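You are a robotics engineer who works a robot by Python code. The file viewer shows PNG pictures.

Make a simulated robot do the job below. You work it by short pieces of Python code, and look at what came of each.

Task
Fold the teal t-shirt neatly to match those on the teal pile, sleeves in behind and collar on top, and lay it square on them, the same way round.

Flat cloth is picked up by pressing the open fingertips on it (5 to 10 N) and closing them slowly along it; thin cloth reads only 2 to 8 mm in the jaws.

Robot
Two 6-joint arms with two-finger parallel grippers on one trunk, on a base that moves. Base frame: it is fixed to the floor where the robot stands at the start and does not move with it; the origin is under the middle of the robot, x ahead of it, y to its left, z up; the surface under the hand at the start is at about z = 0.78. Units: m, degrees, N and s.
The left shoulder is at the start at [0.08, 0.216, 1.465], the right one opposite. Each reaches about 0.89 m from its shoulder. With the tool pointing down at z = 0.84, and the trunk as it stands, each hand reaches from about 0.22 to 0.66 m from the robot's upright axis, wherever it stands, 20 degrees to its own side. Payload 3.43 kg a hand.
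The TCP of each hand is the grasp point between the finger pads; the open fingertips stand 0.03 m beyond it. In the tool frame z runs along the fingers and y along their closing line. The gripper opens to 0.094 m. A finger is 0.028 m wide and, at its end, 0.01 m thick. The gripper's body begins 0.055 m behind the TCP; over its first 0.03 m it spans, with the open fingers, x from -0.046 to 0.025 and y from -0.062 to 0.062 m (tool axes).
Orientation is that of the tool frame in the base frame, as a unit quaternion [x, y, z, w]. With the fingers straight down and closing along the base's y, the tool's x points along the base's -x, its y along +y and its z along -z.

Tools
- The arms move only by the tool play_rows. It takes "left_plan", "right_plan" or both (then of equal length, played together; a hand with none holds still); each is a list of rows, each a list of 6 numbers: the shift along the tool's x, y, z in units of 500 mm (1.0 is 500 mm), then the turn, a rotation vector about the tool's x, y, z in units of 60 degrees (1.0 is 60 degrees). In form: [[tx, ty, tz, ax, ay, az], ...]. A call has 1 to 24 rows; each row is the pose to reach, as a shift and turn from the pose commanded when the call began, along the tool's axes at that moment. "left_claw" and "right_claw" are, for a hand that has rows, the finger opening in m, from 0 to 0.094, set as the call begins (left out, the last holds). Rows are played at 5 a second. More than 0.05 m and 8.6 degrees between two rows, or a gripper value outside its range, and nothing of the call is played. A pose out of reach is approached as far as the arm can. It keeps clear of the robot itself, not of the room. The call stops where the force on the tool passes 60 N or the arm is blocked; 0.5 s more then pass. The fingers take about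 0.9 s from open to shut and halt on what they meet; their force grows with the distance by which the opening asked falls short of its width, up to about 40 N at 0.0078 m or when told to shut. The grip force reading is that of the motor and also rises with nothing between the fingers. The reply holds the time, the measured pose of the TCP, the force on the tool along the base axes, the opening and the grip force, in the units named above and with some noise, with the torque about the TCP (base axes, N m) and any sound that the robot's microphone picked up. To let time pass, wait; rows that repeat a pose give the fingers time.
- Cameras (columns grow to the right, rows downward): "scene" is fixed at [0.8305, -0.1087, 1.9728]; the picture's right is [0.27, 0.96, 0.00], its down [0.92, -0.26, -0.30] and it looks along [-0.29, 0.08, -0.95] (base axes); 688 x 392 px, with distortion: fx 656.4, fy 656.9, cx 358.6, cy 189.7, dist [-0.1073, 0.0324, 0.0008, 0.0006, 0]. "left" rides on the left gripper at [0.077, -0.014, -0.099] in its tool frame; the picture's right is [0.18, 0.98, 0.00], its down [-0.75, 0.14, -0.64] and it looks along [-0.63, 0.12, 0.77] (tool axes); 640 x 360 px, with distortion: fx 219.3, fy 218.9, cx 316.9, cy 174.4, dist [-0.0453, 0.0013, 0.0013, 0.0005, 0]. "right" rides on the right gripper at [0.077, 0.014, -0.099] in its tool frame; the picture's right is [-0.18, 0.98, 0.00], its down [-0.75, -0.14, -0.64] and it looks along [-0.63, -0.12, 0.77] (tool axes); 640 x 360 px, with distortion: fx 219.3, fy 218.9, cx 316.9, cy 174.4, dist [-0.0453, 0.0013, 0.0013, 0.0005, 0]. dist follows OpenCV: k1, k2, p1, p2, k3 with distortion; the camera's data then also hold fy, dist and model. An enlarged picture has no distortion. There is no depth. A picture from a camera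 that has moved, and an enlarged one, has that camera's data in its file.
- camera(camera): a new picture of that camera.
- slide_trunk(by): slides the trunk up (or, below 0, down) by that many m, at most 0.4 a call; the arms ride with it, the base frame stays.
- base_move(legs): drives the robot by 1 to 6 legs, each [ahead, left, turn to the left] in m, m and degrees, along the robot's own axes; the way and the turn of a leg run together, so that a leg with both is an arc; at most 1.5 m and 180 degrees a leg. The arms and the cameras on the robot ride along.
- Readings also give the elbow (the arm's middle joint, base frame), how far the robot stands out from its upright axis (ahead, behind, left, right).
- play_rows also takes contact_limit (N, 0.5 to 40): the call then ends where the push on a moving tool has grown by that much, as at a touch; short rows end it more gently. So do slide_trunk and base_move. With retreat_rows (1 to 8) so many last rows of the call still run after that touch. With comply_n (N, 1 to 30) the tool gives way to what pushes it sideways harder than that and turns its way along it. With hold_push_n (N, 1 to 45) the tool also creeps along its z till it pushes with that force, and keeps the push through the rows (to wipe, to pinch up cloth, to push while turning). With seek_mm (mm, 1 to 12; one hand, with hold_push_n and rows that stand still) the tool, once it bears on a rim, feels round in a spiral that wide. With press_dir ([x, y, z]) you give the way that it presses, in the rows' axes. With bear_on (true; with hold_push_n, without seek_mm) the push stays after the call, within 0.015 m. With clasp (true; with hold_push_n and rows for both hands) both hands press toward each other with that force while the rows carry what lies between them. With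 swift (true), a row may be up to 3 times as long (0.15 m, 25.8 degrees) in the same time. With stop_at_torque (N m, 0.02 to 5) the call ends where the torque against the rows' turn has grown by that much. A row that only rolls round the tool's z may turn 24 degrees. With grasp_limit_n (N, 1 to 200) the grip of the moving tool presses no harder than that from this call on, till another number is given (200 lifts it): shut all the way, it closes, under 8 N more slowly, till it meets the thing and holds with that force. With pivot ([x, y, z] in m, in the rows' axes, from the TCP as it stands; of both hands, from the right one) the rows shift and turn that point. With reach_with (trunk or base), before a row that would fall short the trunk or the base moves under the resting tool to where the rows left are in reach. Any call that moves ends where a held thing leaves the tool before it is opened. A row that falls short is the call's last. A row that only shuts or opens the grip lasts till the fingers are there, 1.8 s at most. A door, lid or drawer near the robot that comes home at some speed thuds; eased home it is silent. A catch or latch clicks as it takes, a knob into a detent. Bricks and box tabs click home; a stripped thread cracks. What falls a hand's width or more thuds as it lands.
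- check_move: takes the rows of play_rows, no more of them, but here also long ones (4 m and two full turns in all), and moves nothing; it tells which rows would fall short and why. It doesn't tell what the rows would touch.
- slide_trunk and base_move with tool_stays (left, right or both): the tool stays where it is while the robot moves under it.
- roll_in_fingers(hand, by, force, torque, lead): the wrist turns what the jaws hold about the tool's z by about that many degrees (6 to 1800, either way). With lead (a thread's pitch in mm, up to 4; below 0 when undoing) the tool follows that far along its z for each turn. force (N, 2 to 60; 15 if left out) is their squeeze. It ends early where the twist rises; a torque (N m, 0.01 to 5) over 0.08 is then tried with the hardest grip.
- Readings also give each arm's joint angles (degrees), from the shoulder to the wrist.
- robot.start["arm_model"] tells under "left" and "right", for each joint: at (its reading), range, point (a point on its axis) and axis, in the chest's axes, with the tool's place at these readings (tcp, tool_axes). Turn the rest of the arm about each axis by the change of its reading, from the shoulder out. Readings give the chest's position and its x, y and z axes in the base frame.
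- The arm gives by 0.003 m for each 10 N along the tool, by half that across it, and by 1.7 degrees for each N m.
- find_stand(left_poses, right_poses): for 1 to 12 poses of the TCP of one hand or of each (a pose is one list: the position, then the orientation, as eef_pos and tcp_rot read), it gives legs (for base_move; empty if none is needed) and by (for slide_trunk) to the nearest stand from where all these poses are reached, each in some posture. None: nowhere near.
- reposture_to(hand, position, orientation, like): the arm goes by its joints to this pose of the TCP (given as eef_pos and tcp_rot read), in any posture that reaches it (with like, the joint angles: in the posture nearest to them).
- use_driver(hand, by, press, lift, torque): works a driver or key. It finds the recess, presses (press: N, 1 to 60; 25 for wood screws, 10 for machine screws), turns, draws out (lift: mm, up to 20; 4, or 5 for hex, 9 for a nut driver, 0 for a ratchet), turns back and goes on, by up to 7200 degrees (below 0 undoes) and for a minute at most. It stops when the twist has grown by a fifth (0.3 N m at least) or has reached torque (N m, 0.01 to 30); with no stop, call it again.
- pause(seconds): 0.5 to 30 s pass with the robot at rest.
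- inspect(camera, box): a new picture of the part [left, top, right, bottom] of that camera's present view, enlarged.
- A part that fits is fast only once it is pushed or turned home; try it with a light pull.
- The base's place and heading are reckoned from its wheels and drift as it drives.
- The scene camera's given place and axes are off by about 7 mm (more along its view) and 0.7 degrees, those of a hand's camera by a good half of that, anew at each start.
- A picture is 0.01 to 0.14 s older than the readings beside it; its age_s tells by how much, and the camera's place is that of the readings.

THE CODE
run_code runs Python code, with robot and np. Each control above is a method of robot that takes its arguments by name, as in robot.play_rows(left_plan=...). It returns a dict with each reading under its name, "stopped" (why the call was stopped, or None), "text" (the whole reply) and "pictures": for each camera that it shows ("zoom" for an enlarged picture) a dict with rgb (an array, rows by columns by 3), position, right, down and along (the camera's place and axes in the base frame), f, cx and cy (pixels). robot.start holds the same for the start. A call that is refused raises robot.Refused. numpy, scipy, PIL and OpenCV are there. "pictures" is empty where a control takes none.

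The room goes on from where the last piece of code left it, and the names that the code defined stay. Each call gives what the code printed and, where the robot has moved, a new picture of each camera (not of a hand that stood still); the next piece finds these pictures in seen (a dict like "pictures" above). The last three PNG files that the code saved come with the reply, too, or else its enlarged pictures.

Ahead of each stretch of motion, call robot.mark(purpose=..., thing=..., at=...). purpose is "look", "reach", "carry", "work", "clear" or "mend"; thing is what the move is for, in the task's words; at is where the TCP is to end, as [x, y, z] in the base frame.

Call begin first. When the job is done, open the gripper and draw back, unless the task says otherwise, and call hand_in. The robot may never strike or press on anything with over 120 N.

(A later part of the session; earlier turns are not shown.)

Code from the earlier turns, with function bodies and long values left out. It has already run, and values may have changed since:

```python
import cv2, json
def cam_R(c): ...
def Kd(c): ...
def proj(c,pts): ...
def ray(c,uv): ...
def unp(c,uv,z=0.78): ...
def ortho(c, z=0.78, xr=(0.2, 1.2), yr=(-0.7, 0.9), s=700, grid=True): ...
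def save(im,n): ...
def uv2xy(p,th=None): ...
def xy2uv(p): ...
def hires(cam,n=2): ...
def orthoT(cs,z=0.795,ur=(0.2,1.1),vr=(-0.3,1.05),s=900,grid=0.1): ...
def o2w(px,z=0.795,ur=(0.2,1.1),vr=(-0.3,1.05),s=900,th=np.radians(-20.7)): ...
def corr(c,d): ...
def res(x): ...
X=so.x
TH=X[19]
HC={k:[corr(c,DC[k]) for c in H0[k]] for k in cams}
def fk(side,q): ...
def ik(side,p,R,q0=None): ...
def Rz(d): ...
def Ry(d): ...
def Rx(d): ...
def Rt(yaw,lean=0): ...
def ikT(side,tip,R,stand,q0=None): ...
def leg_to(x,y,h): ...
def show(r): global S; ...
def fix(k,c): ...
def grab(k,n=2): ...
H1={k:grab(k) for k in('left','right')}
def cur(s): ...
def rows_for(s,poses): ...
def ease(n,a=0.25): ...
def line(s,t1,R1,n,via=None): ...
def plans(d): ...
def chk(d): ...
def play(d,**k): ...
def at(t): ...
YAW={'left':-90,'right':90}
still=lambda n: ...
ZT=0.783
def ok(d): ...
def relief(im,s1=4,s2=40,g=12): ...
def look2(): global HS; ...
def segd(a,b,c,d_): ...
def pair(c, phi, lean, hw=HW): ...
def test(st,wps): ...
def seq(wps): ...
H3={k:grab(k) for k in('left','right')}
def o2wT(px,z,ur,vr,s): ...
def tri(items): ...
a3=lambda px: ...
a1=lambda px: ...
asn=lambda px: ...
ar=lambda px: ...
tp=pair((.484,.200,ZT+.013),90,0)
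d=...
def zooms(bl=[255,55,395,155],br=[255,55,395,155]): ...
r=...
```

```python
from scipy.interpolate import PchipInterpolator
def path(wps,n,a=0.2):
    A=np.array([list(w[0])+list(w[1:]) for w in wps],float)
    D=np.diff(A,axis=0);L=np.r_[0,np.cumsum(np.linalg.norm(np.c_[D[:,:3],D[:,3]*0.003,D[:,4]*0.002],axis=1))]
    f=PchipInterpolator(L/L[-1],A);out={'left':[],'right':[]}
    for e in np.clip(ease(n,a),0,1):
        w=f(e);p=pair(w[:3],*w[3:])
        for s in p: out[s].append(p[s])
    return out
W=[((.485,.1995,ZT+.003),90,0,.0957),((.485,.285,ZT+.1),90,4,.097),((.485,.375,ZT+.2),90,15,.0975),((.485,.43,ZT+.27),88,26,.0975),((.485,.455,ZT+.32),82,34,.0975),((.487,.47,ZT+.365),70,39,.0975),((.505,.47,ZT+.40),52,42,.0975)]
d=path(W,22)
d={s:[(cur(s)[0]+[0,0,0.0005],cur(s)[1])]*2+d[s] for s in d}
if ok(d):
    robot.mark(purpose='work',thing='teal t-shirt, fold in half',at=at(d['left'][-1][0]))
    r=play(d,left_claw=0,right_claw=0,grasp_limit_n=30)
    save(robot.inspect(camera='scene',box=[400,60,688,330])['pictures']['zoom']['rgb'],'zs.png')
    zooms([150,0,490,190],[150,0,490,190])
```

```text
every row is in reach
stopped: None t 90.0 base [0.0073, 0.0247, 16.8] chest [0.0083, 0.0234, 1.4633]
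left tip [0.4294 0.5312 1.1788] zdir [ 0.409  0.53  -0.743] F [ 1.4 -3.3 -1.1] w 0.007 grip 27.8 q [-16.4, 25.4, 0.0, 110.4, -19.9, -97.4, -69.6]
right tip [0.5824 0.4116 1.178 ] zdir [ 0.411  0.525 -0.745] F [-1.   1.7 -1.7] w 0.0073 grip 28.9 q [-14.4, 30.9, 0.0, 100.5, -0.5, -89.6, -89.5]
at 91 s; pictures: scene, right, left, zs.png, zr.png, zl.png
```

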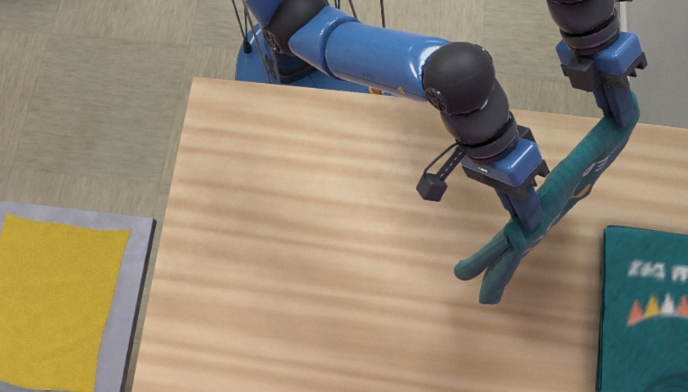

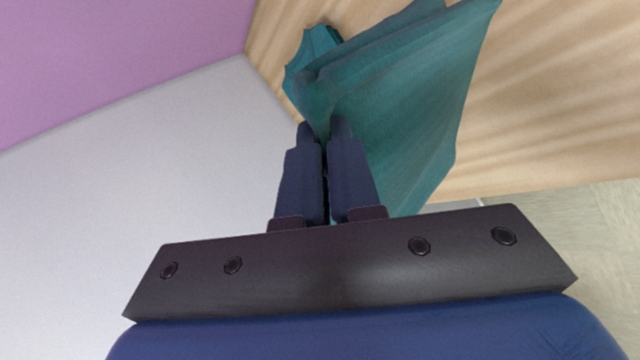

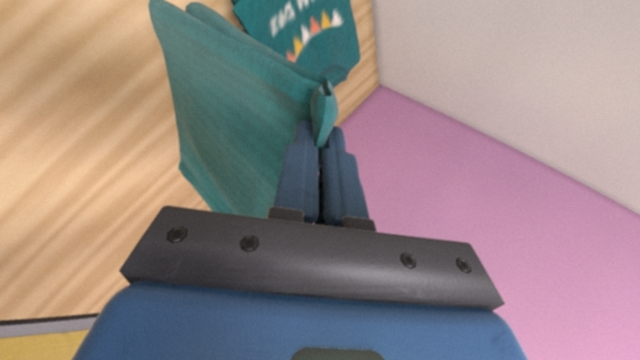

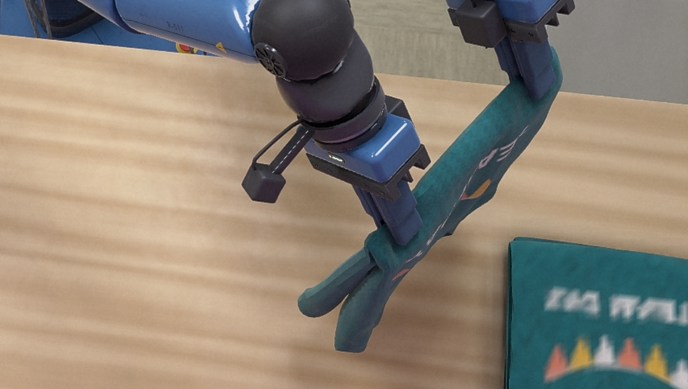

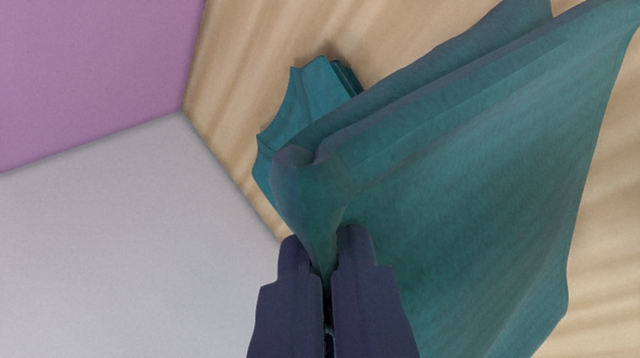

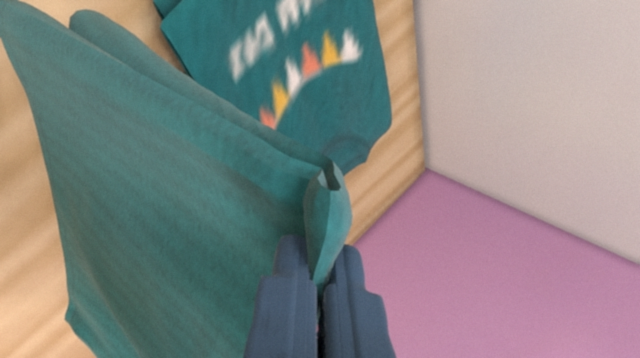

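```python
tg=uv2xy([0,0.58,0]);leg=leg_to(tg[0],tg[1],np.degrees(TH)+10);print(leg)
robot.mark(purpose='carry',thing='teal t-shirt, to the teal pile',at=at([0.62,0.82,1.178]))
r=show(robot.base_move(legs=[leg]));print(r['stands out'],xy2uv(r['left_elbow']))
H4={k:grab(k,2) for k in('left','right')}
a=orthoT(H4['left'],z=0.818,ur=(0.2,1.05),vr=(0.5,1.05),s=1000,grid=0.05);b=orthoT(H4['right'],z=0.818,ur=(0.2,1.05),vr=(0.5,1.05),s=1000,grid=0.05)
save(np.hstack([a,b]),'h.png')
a=orthoT(H4['left'],z=0.784,ur=(0.2,1.05),vr=(0.5,1.05),s=1000,grid=0.05);b=orthoT(H4['right'],z=0.784,ur=(0.2,1.05),vr=(0.5,1.05),s=1000,grid=0.05)
save(np.hstack([a,b]),'h2.png')
```

```text
[0.2319287048547252, 0.5098109674791234, -28.443900253968128]
stopped: None t 94.5 base [0.2179, 0.551, -11.5] chest [0.2163, 0.5501, 1.4633]
left tip [0.6159 0.8352 1.1782] zdir [ 0.61   0.275 -0.743] F [-0.7 -2.8 -0.8] w 0.007 grip 27.5 q [-16.4, 25.3, 0.0, 110.4, -20.0, -97.4, -69.6]
right tip [0.6941 0.6577 1.177 ] zdir [ 0.608  0.271 -0.746] F [-0.3  1.5 -0.5] w 0.007 grip 28.0 q [-14.5, 30.8, 0.0, 100.6, -0.5, -89.6, -89.6]
[0.71, 0.35, 0.37, 0.33] [0.2252 0.7962 1.152 ]
at 95 s; pictures: scene, right, left, h.png, h2.png
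```

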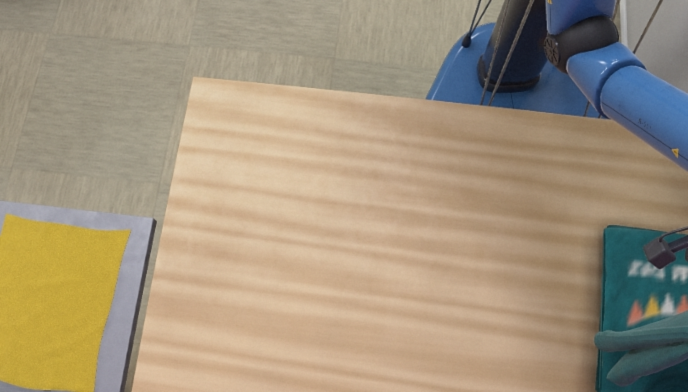

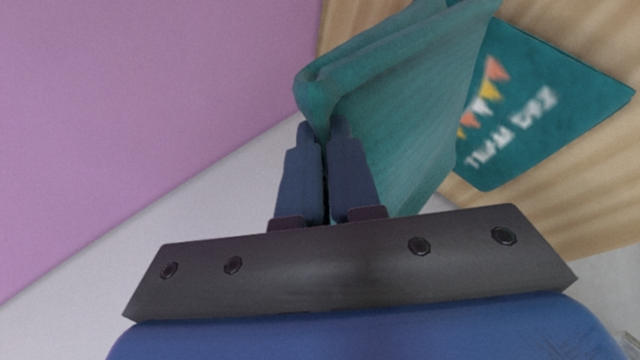

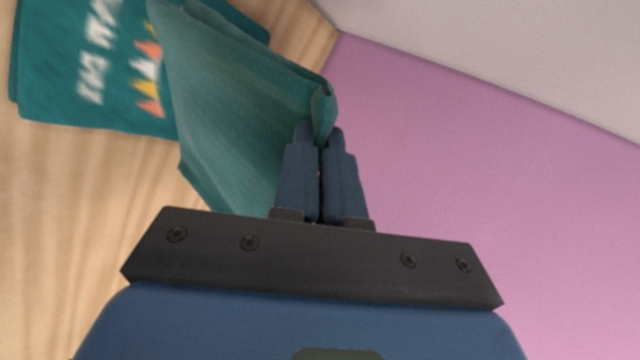

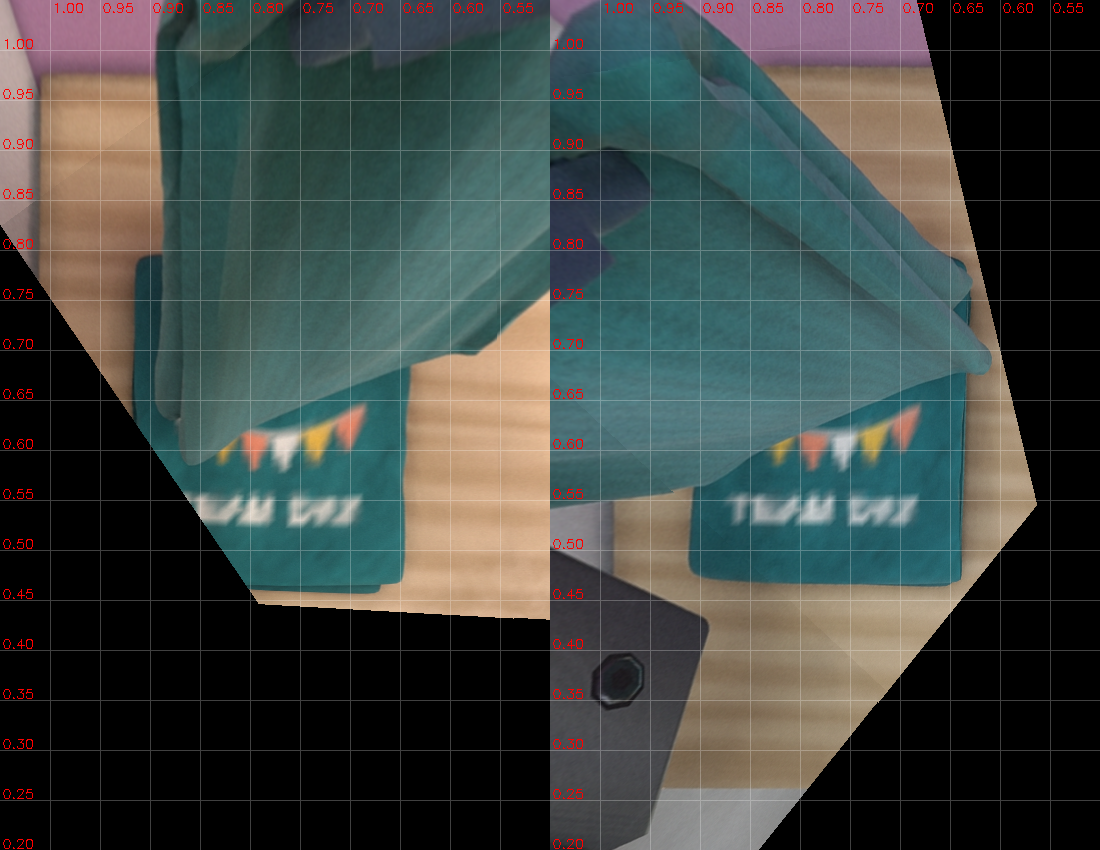

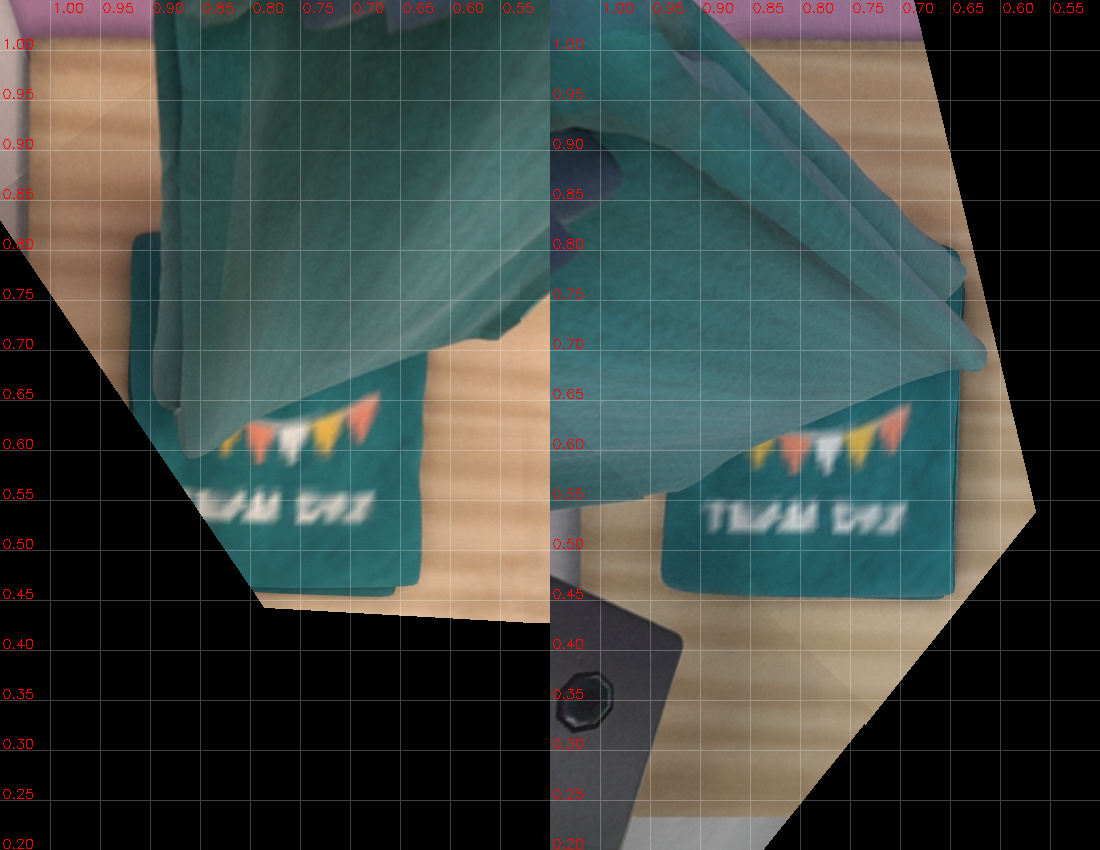

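```python
c0=(cur('left')[0]+cur('right')[0])/2;dv=cur('left')[0]-cur('right')[0];phi0=np.degrees(np.arctan2(-dv[0],dv[1]));print(c0,phi0)
VC=0.778
W=[(c0+[0,0,0.003],phi0,42,.0975),((.77,.772,1.182),7,44,.0975),((.835,VC,1.168),0,45,.0975)]
d=path(W,13,0.35)
ahead=seq([((.835,VC,1.168),0,45),((.825,VC,1.12),0,45),((.66,VC,.98),0,42),((.55,VC,.89),0,38),((.488,VC,.838),0,35)])
if ok({s:d[s]+ahead[s] for s in d}):
    robot.mark(purpose='carry',thing='teal t-shirt, onto the teal pile',at=at(d['left'][-1][0]))
    r=play(d)
    H4={k:grab(k,2) for k in('left','right')}
    a=orthoT(H4['left'],z=0.818,ur=(0.4,1.05),vr=(0.5,1.05),s=1100,grid=0.05);b=orthoT(H4['right'],z=0.818,ur=(0.4,1.05),vr=(0.5,1.05),s=1100,grid=0.05)
    save(np.hstack([a,b]),'h.png')
```

```text
[0.655  0.7465 1.1776] 23.77204331534649
every row is in reach
stopped: None t 99.4 base [0.2178, 0.5509, -11.5] chest [0.2158, 0.5489, 1.4633]
left tip [0.8351 0.8743 1.1681] zdir [ 0.709 -0.001 -0.705] F [-1.  -4.7 -0.2] w 0.007 grip 27.0 q [-5.0, 54.7, 0.0, 51.0, 4.4, -60.7, -95.8]
right tip [0.8348 0.6795 1.1685] zdir [ 0.71   0.    -0.705] F [ 0.9  2.9 -0.3] w 0.007 grip 28.0 q [-17.2, 52.4, 0.0, 55.6, -20.7, -67.6, -61.7]
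at 100 s; pictures: scene, right, left, h.png
```

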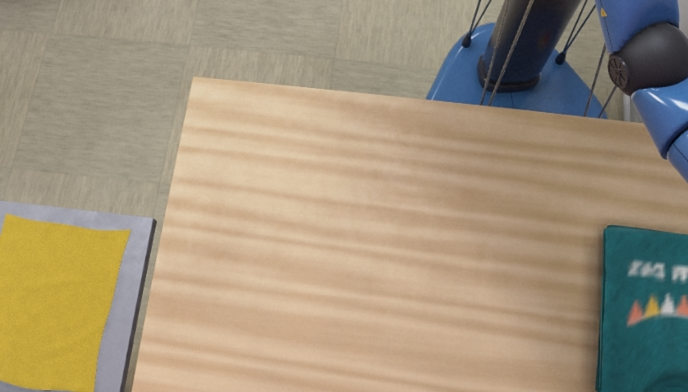

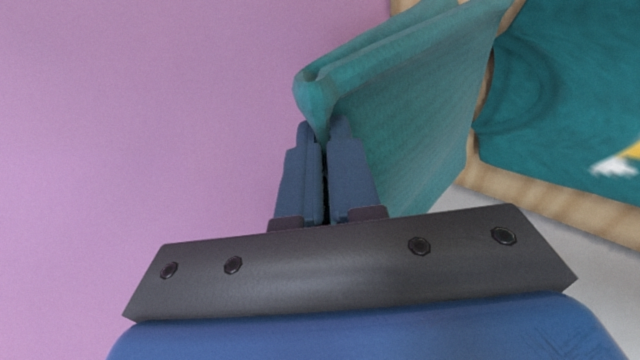

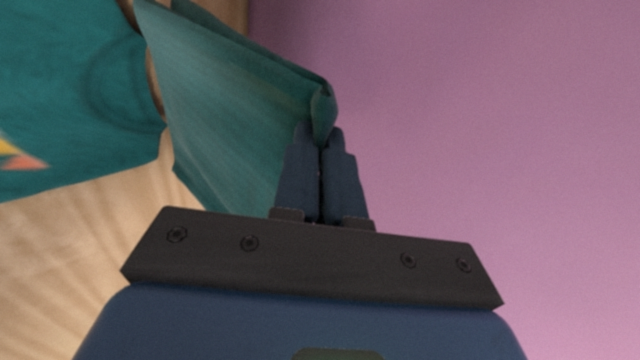

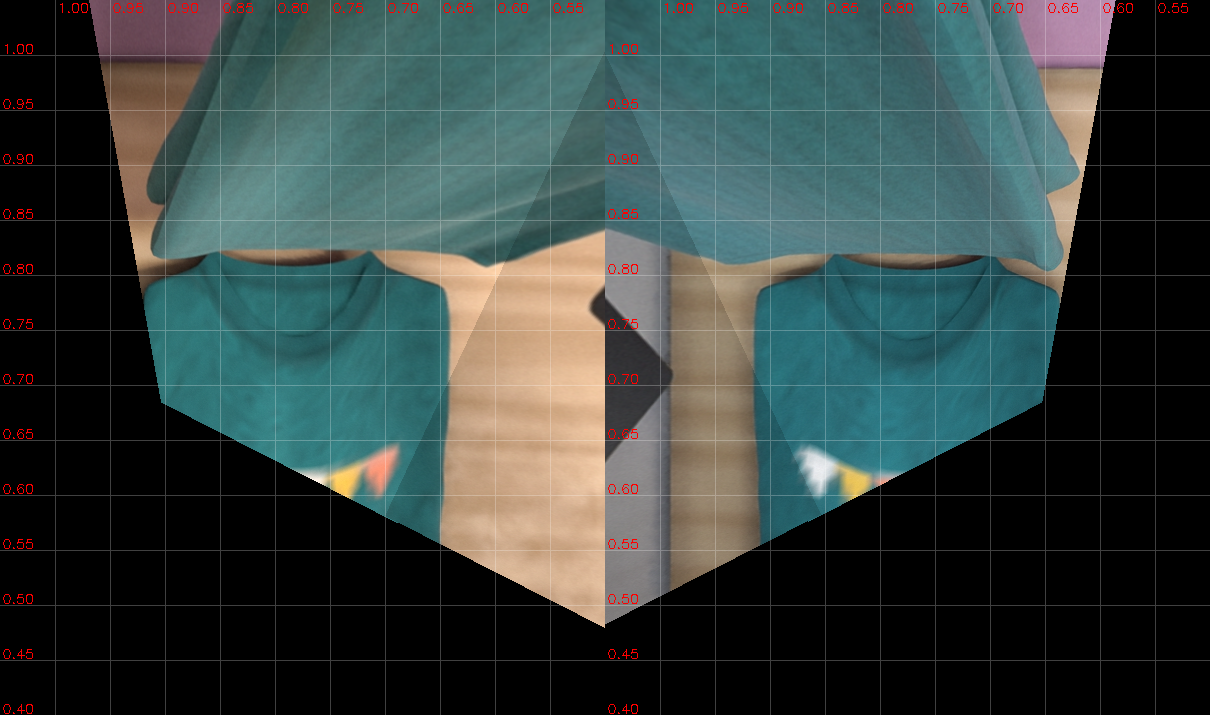

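```python
VC=0.7795
c0=(cur('left')[0]+cur('right')[0])/2
W=[(c0,0,45,.0975),((.843,VC,1.137),0,45,.0975),((.832,VC,1.112),0,45,.0975),((.665,VC,.98),0,42,.0975),((.522,VC,.866),0,38,.0975)]
d=path(W,24,0.2)
if ok(d):
    robot.mark(purpose='carry',thing='teal t-shirt, lay it on the teal pile',at=at([0.47,VC+0.0975,0.835]))
    r=play(d)
    H4={k:grab(k,2) for k in('left','right')}
    a=orthoT(H4['left'],z=0.83,ur=(0.35,0.95),vr=(0.55,1.0),s=1200,grid=0.05);b=orthoT(H4['right'],z=0.83,ur=(0.35,0.95),vr=(0.55,1.0),s=1200,grid=0.05)
    save(robot.inspect(camera='scene',box=[520,200,688,392])['pictures']['zoom']['rgb'],'zs.png')
    save(np.hstack([a,b]),'h.png')
```

```text
every row is in reach
stopped: None t 106.0 base [0.2178, 0.5509, -11.5] chest [0.2152, 0.549, 1.4633]
left tip [0.5207 0.8781 0.8677] zdir [ 0.615  0.001 -0.788] F [ 1.3 -3.3 -0.9] w 0.007 grip 27.8 q [0.1, -1.5, 0.0, 89.6, 8.2, -50.9, -103.5]
right tip [0.5204 0.6812 0.8676] zdir [ 0.613 -0.001 -0.79 ] F [2.  2.8 1.9] w 0.007 grip 28.2 q [-37.6, 6.0, 0.0, 81.0, -30.7, -63.1, -34.1]
at 107 s; pictures: scene, right, left, zs.png, h.png
```

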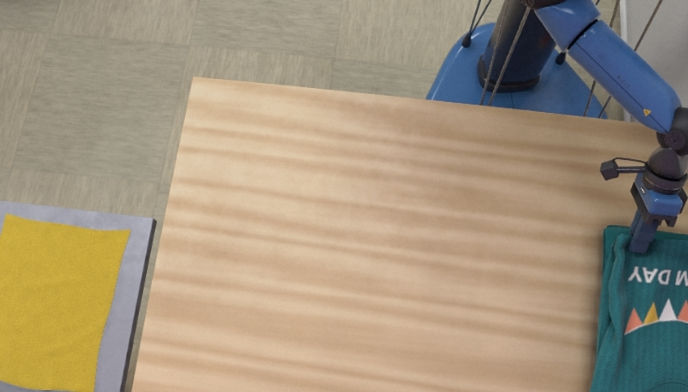

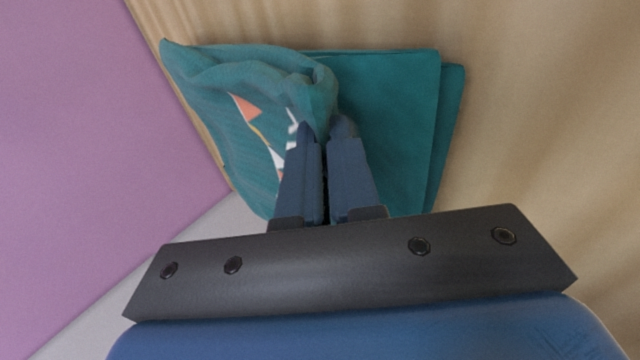

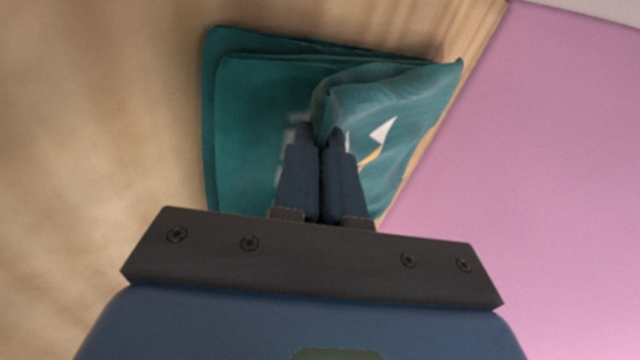

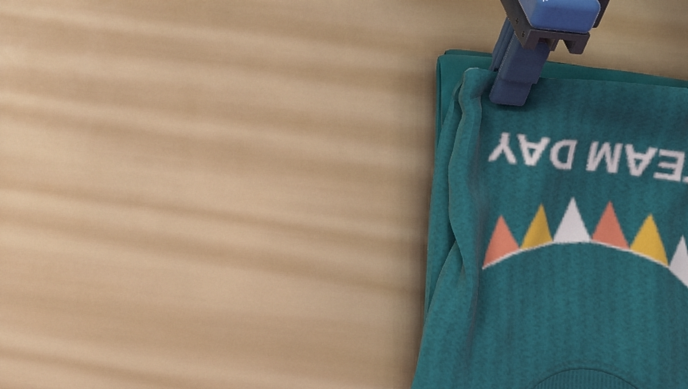

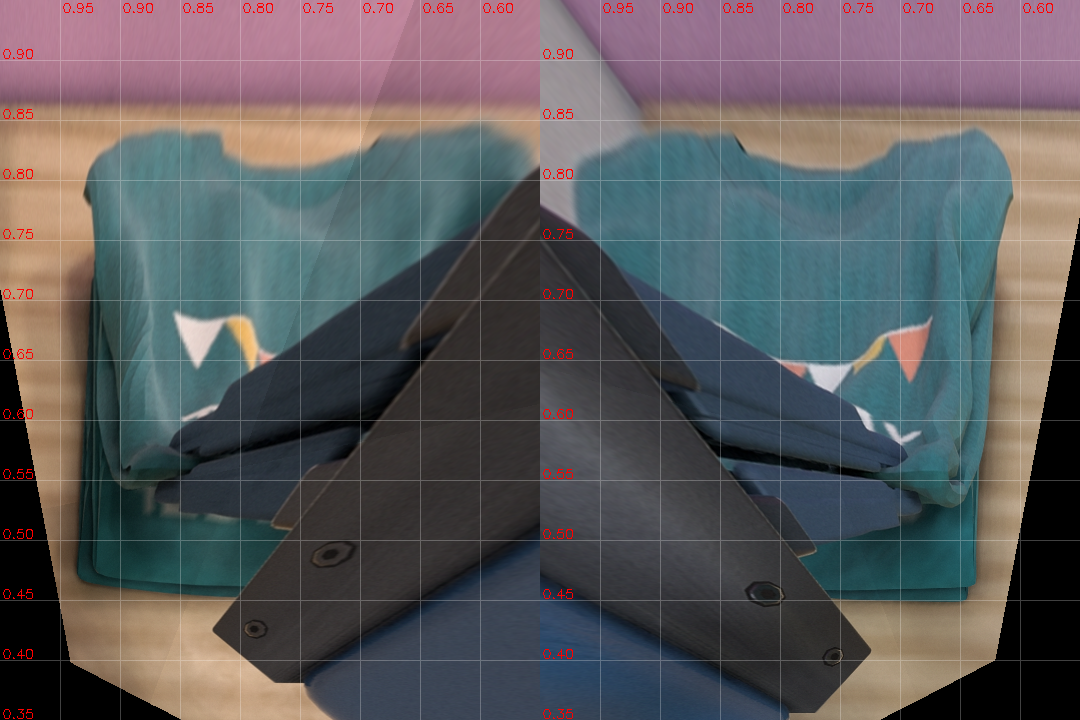

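```python
zooms([190,10,480,173],[150,20,470,200])
z=robot.inspect(camera='scene',box=[570,215,688,392])['pictures']['zoom'];save(np.clip(z['rgb']*1.5,0,255).astype(np.uint8),'zs.png')
```

```text
at 107 s; pictures: zr.png, zl.png, zs.png
```

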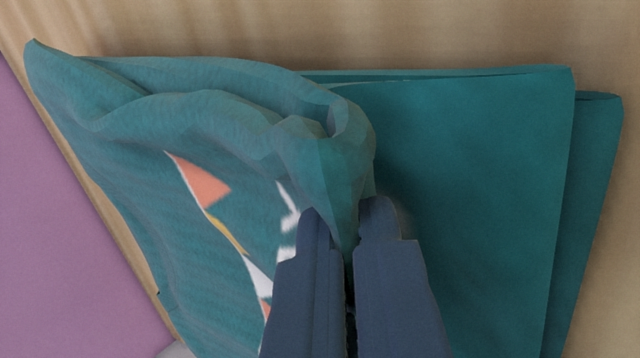

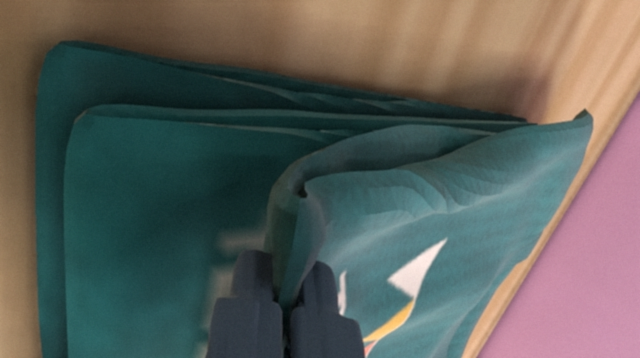

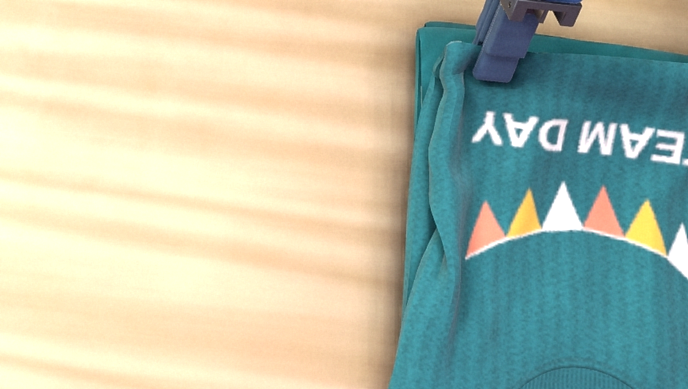

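```python
c0=(cur('left')[0]+cur('right')[0])/2
def look3():
    global H4
    H4={k:grab(k,2) for k in('left','right')}
    a=orthoT(H4['left'],z=0.832,ur=(0.35,0.95),vr=(0.55,1.0),s=1200,grid=0.05);b=orthoT(H4['right'],z=0.832,ur=(0.35,0.95),vr=(0.55,1.0),s=1200,grid=0.05)
    z=robot.inspect(camera='scene',box=[570,215,688,392])['pictures']['zoom'];save(np.clip(z['rgb']*1.3,0,255).astype(np.uint8),'zs.png')
    save(np.hstack([a,b]),'h.png')
for ln in (45,41,37):
    d=path([(c0,0,38,.0985),((.50,VC,.852),0,(38+ln)/2,.0985),((.486,VC,.841),0,ln,.0985)],7,0.3)
    if ok(d):
        LN=ln;r=play(d);look3();break
```

```text
every row is in reach
stopped: None t 108.8 base [0.2179, 0.5509, -11.5] chest [0.2154, 0.549, 1.4633]
left tip [0.4865 0.8783 0.8411] zdir [ 0.706  0.003 -0.708] F [ 0.3 -4.1  1.9] w 0.007 grip 27.6 q [2.0, -8.5, 0.0, 88.5, 14.4, -36.6, -110.6]
right tip [0.4855 0.6821 0.841 ] zdir [ 0.707 -0.005 -0.708] F [2.6 2.9 1.7] w 0.007 grip 28.7 q [-44.6, 2.2, 0.0, 77.1, -43.1, -58.2, -18.0]
at 109 s; pictures: scene, right, left, zs.png, h.png
```

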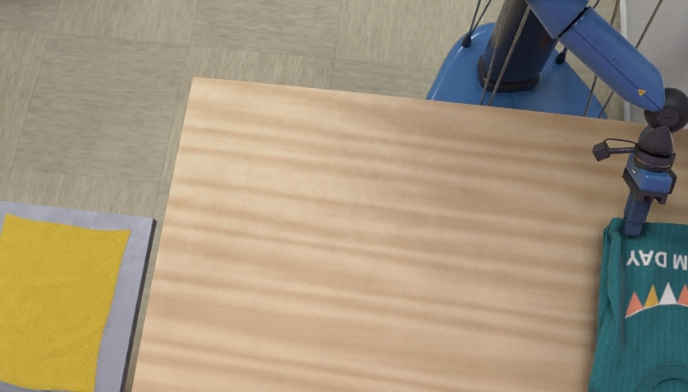

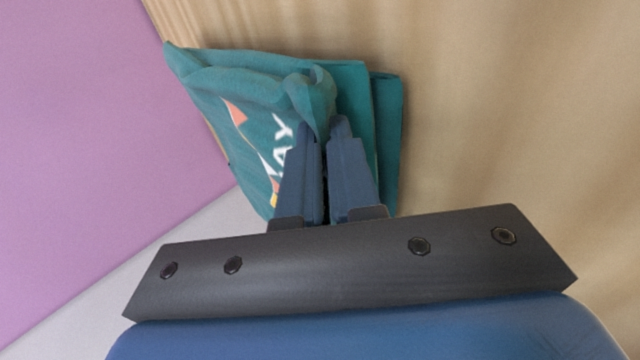

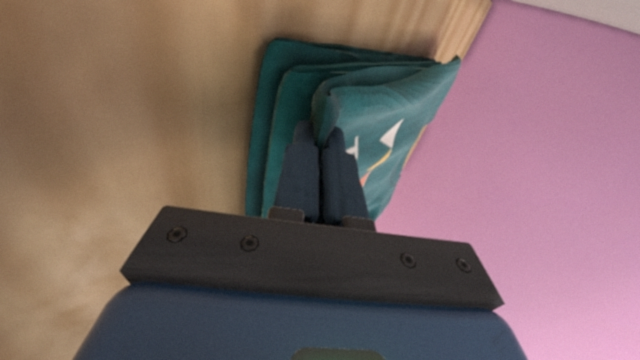

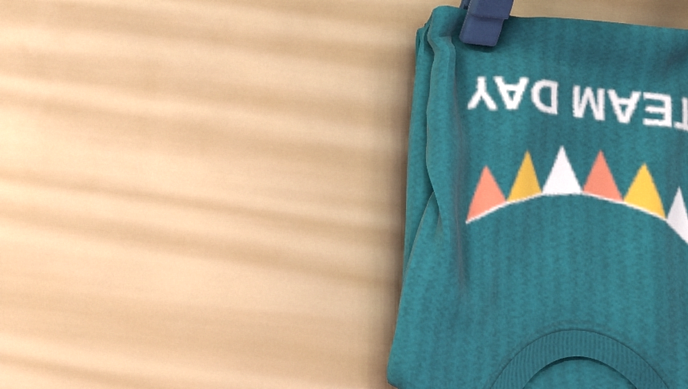

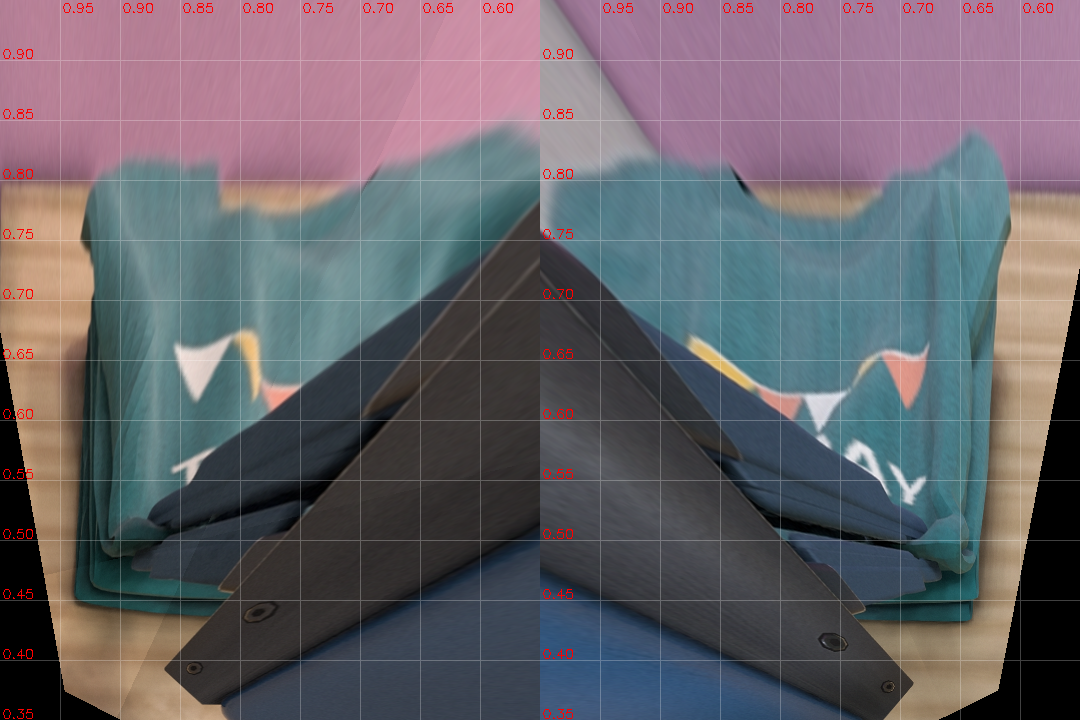

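```python
def cmp():
    zs=[fix('scene',robot.inspect(camera='scene',box=b)['pictures']['zoom']) for b in([520,190,688,392],[560,200,688,300],[560,290,688,392])]
    a=orthoT(HC['scene'],z=0.819,ur=(0.4,0.82),vr=(0.56,0.86),s=1800,grid=0.05);b=orthoT(zs,z=0.838,ur=(0.4,0.82),vr=(0.56,0.86),s=1800,grid=0.05)
    save(np.clip(np.hstack([a,b])*1.2,0,255).astype(np.uint8),'cmp.png')
zooms([220,20,480,166],[150,20,440,183]);cmp()
```

```text
at 109 s; pictures: zr.png, zl.png, cmp.png
```

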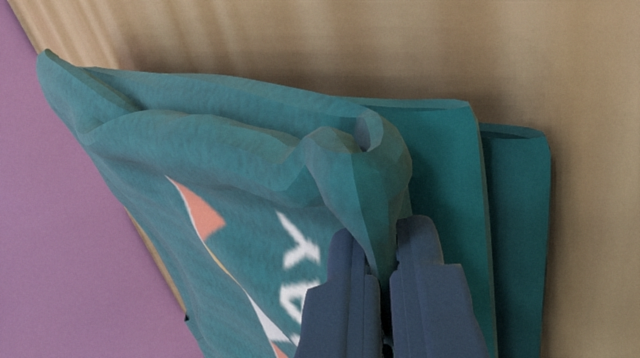

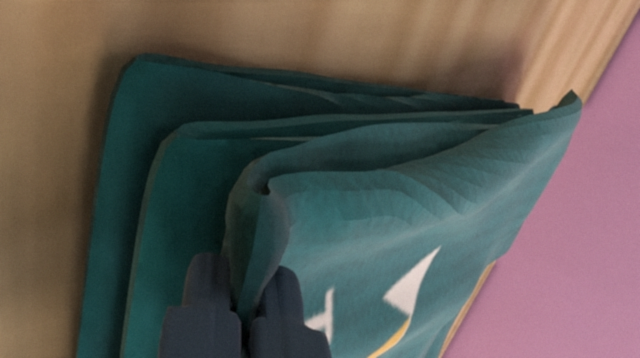

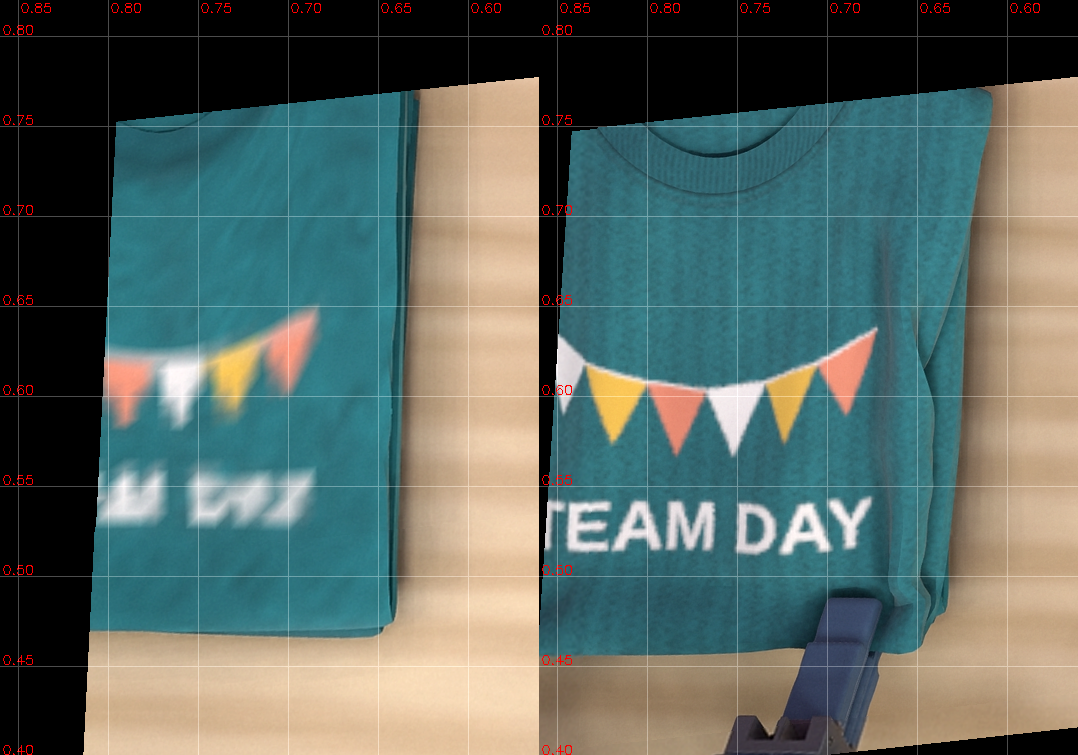

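```python
c0=(cur('left')[0]+cur('right')[0])/2
d1=path([(c0,0,45,.0985),(c0+[0.003,0.0015,0],0,45,.0985),(c0+[0.006,0.003,0.001],0,45,.0985)],2,0.5)
c1=c0+[0.006,0.003,0.001]
if ok(d1):
    r=play(d1)
    robot.mark(purpose='clear',thing='teal t-shirt on the pile',at=at([0.50,VC+0.1,1.03]))
    d2={s:[pair(c1+[0,0,0.0015*i],0,45,.0985)[s] for i in range(5)] for s in YAW}
    d3=path([(c1+[0,0,0.006],0,45,.0985),(c1+[-0.035,0,0.043],0,42,.0985),((.47,VC,.95),0,25,.0985),((.53,VC,1.02),0,10,.0985)],14,0.3)
    d={s:d2[s]+d3[s] for s in YAW}
    if ok(d):
        r=play(d,left_claw=0.045,right_claw=0.045);look3();cmp()
```

```text
every row is in reach
stopped: None t 109.6 base [0.2178, 0.5509, -11.5] chest [0.2153, 0.5491, 1.4633]
left tip [0.4913 0.8813 0.8416] zdir [ 0.706  0.    -0.708] F [-1.3 -4.  -1.2] w 0.007 grip 27.6 q [2.4, -7.6, 0.0, 87.8, 14.8, -36.8, -111.2]
right tip [0.4921 0.6841 0.8422] zdir [ 0.706  0.001 -0.708] F [-1.1  1.9  1.3] w 0.007 grip 28.4 q [-43.8, 2.9, 0.0, 76.6, -42.6, -57.4, -19.4]
every row is in reach
stopped: None t 114.0 base [0.2178, 0.5509, -11.5] chest [0.2154, 0.549, 1.4633]
left tip [0.5304 0.8785 1.0202] zdir [ 0.175 -0.001 -0.985] F [-1.6 -1.2 -0.1] w 0.0451 grip 0.1 q [-2.4, 19.9, 0.0, 98.2, 1.5, -108.0, -97.6]
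right tip [0.5299 0.6804 1.0203] zdir [ 0.176  0.003 -0.984] F [-1.3  1.1  0.8] w 0.0451 grip 0.0 q [-27.3, 22.2, 0.0, 94.5, -6.4, -108.5, -54.8]
at 114 s; pictures: scene, right, left, zs.png, h.png, cmp.png
```

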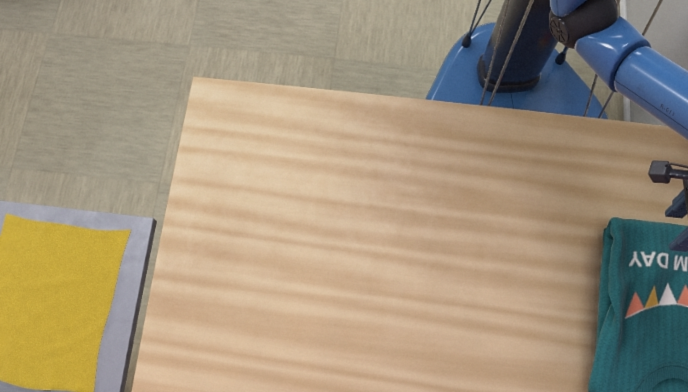

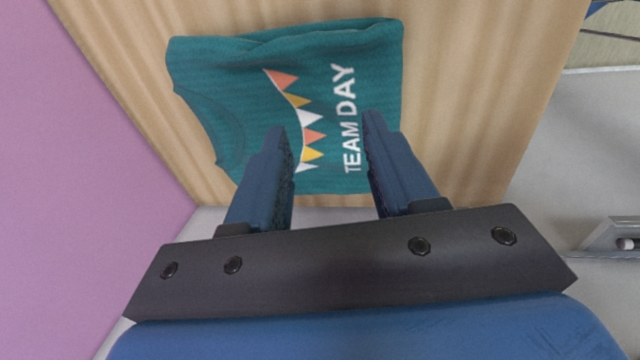

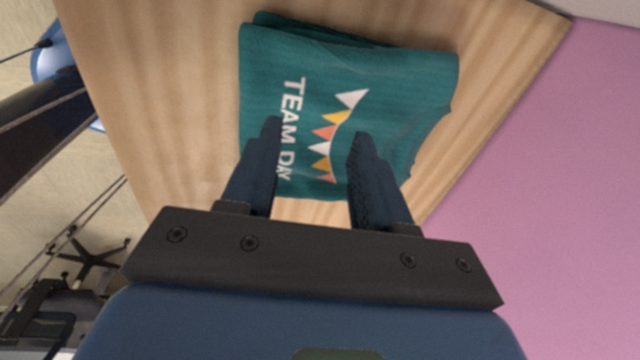

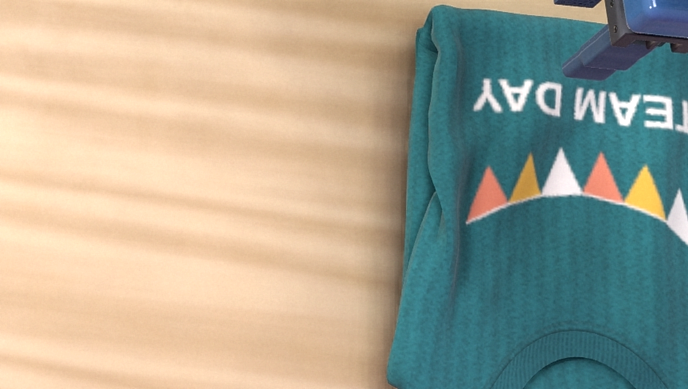

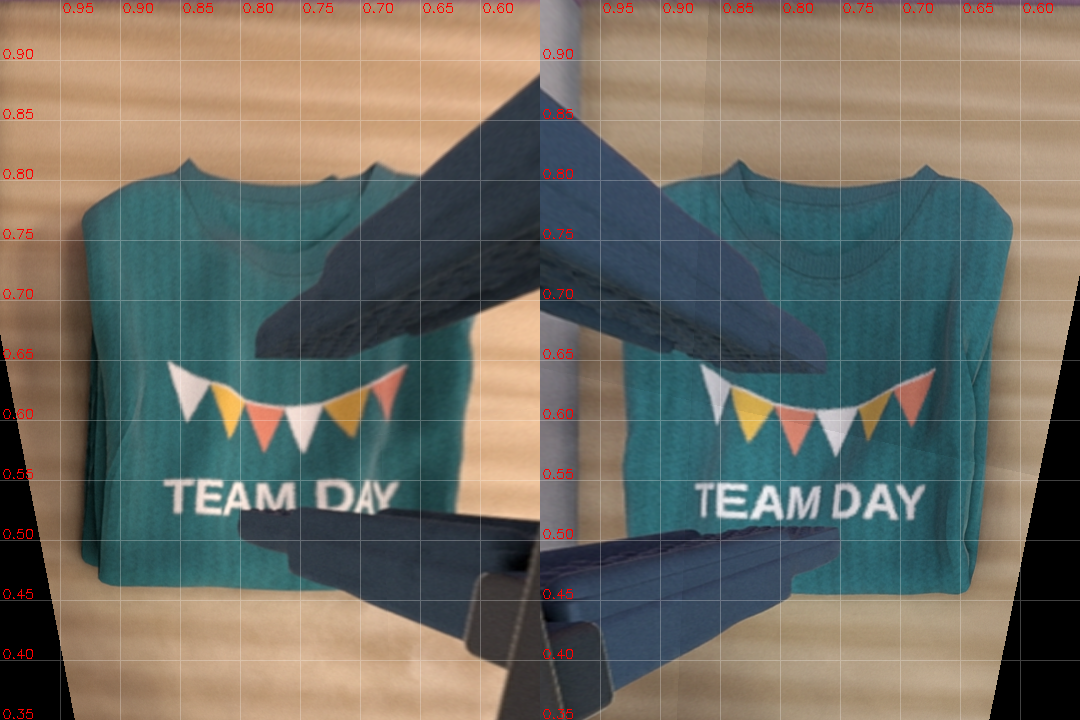

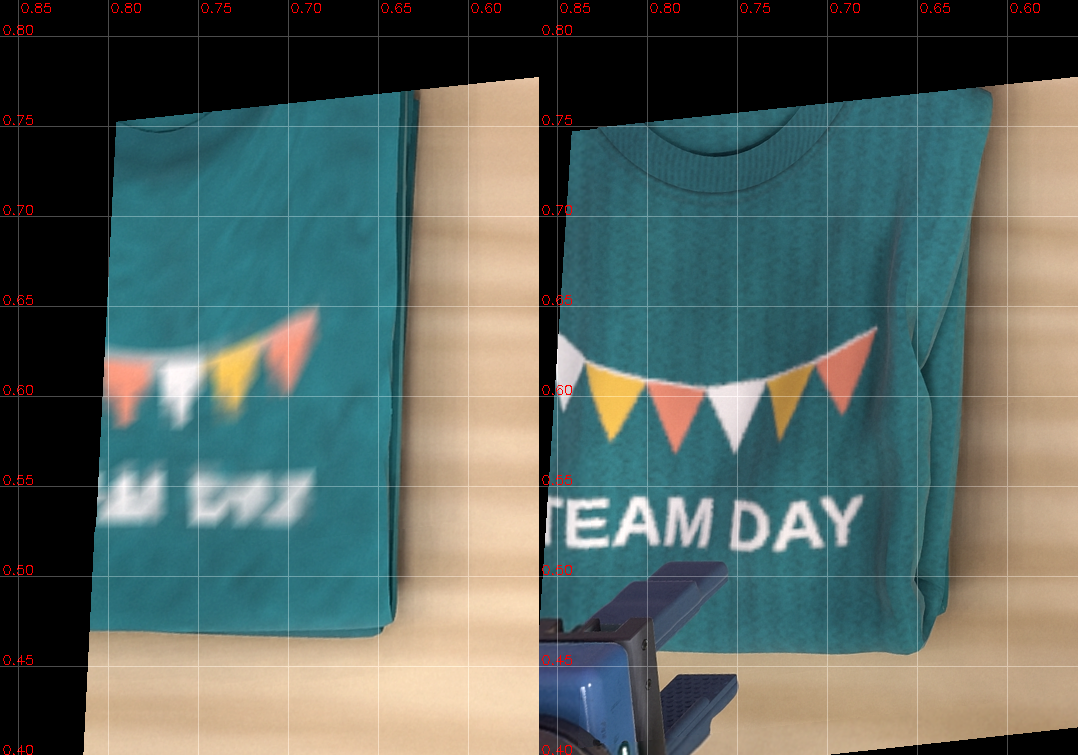

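```python
Zr=fix('right',robot.inspect(camera='right',box=[150,0,420,150])['pictures']['zoom']);Zl=fix('left',robot.inspect(camera='left',box=[220,0,480,146])['pictures']['zoom'])
Zs=fix('scene',robot.inspect(camera='scene',box=[565,290,688,392])['pictures']['zoom'])
for n,z in(('zr',Zr),('zl',Zl),('zs',Zs)): save(np.clip(z['rgb']*1.5,0,255).astype(np.uint8),n+'.png')
```

```text
at 114 s; pictures: zr.png, zl.png, zs.png
```

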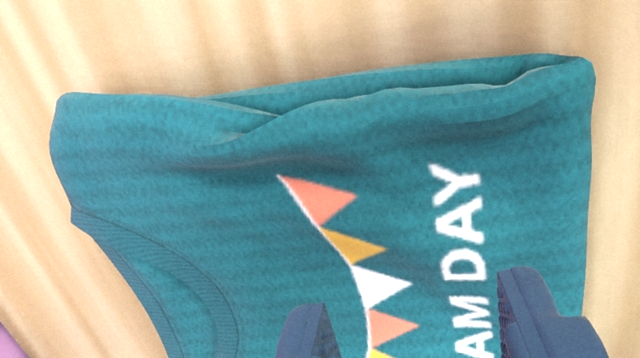

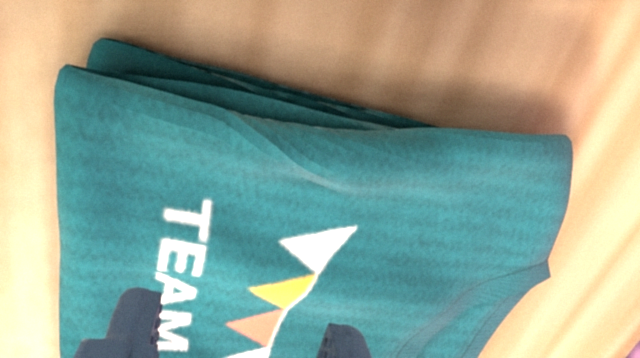

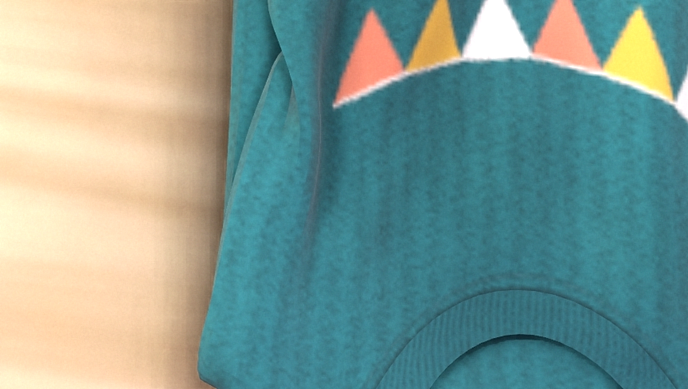

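```python
def rw(c,px): return (c,np.array(c['position'])+ray(c,px)[0])
def tri2(items):
    p=tri(items);w=uv2xy(p);e=[]
    for c,q in items:
        o=np.array(c['position']);dd=(q-o)/np.linalg.norm(q-o);e.append(np.linalg.norm(np.cross(w-o,dd)))
    return p.round(4),round(max(e),4)
hl=lambda px:(H4['left'][0],o2wT(px,0.832,(0.35,0.95),(0.55,1.0),1200))
hr=lambda px:(H4['right'][0],o2wT((px[0]-540,px[1]),0.832,(0.35,0.95),(0.55,1.0),1200))
SC=HC['scene'][0]
print('red tip  L+R',tri2([hl((406,365)),rw(Zr,(277,175))]),' S+R',tri2([rw(Zs,(334,105)),rw(Zr,(277,175))]))
print('red pt   L+R',tri2([hl((388,420)),rw(Zr,(357,196))]),' S+R',tri2([rw(Zs,(372,8)),rw(Zr,(357,196))]))
print('white pt L+R',tri2([hl((304,453)),rw(Zr,(412,283))]))
print('white tip L+R',tri2([rw(Zl,(357,226)),hr((701,364))]))
print('yellow l pt',tri2([hl((230,438)),hr((749,443))]))
print('collar l',tri2([rw(Zl,(549,278)),hr((739,159))]),'collar r',tri2([hl((376,162)),rw(Zr,(72,222))]))
print('rim kink S+R',tri2([rw(Zs,(283,53)),rw(Zr,(278,116))]))
for p in[(199,368),(204,378),(214,388)]:
    print('corner S+R',p,tri2([rw(Zs,p),rw(Zr,(58,97))]),tri2([rw(Zs,p),rw(Zr,(66,93))]))
print('left corner',[xy2uv(unp(Zl,(568,138),z))[0] for z in(0.82,0.835)])
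print('cams',xy2uv(Zr['position']),xy2uv(Zl['position']))
# plane sweep, left against right
zs_=np.arange(0.815,0.866,0.002);ur=(0.44,0.83);vr=(0.59,0.95);s_=1500
def hp(im):
    g=im.astype(np.float32).sum(2);g=np.log(g+20);return cv2.GaussianBlur(g,(0,0),1.0)-cv2.GaussianBlur(g,(0,0),5)
HL=grab('left',3);HR=grab('right',3);sc=[]
for z in zs_:
    a=hp(orthoT(HL,z,ur,vr,s_,0));b=hp(orthoT(HR,z,ur,vr,s_,0));f=lambda x:cv2.GaussianBlur(x,(0,0),11)
    sc.append(f(a*b)/np.sqrt(f(a*a)*f(b*b)+1e-12))
sc=np.array(sc);hm=zs_[sc.argmax(0)];cf=sc.max(0)
col=cv2.applyColorMap(np.clip((hm-0.815)/0.05*255,0,255).astype(np.uint8),cv2.COLORMAP_JET)[...,::-1].copy();col[cf<0.35]=0
save(np.hstack([col,orthoT(HR,0.838,ur,vr,s_,0.05)]),'hm.png')
```

```text
red tip  L+R (array([0.6405, 0.6697, 0.84  ]), np.float64(0.0014))  S+R (array([0.6382, 0.67  , 0.8427]), np.float64(0.0011))
red pt   L+R (array([0.5932, 0.688 , 0.844 ]), np.float64(0.0027))  S+R (array([0.5906, 0.6885, 0.8444]), np.float64(0.0009))
white pt L+R (array([0.5695, 0.7511, 0.8383]), np.float64(0.0015))
white tip L+R (array([0.6455, 0.862 , 0.8371]), np.float64(0.0012))
yellow l pt (array([0.5788, 0.8156, 0.8469]), np.float64(0.0019))
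collar l (array([0.8247, 0.8391, 0.8255]), np.float64(0.0003)) collar r (array([0.8215, 0.6805, 0.8241]), np.float64(0.0011))
rim kink S+R (array([0.6189, 0.6388, 0.8603]), np.float64(0.0018))
corner S+R (199, 368) (array([0.7638, 0.6083, 0.8369]), np.float64(0.0011)) (array([0.763 , 0.6088, 0.8309]), np.float64(0.0027))
corner S+R (204, 378) (array([0.7673, 0.6098, 0.8341]), np.float64(0.0029)) (array([0.7665, 0.6104, 0.8281]), np.float64(0.0045))
corner S+R (214, 388) (array([0.7703, 0.6122, 0.8326]), np.float64(0.0056)) (array([0.7694, 0.6128, 0.8266]), np.float64(0.0072))
left corner [array([0.7803, 0.9298, 0.82  ]), array([0.7672, 0.9311, 0.835 ])]
cams [0.496  0.605  1.1435] [0.4957 0.9573 1.1468]
at 114 s; pictures: hm.png
```

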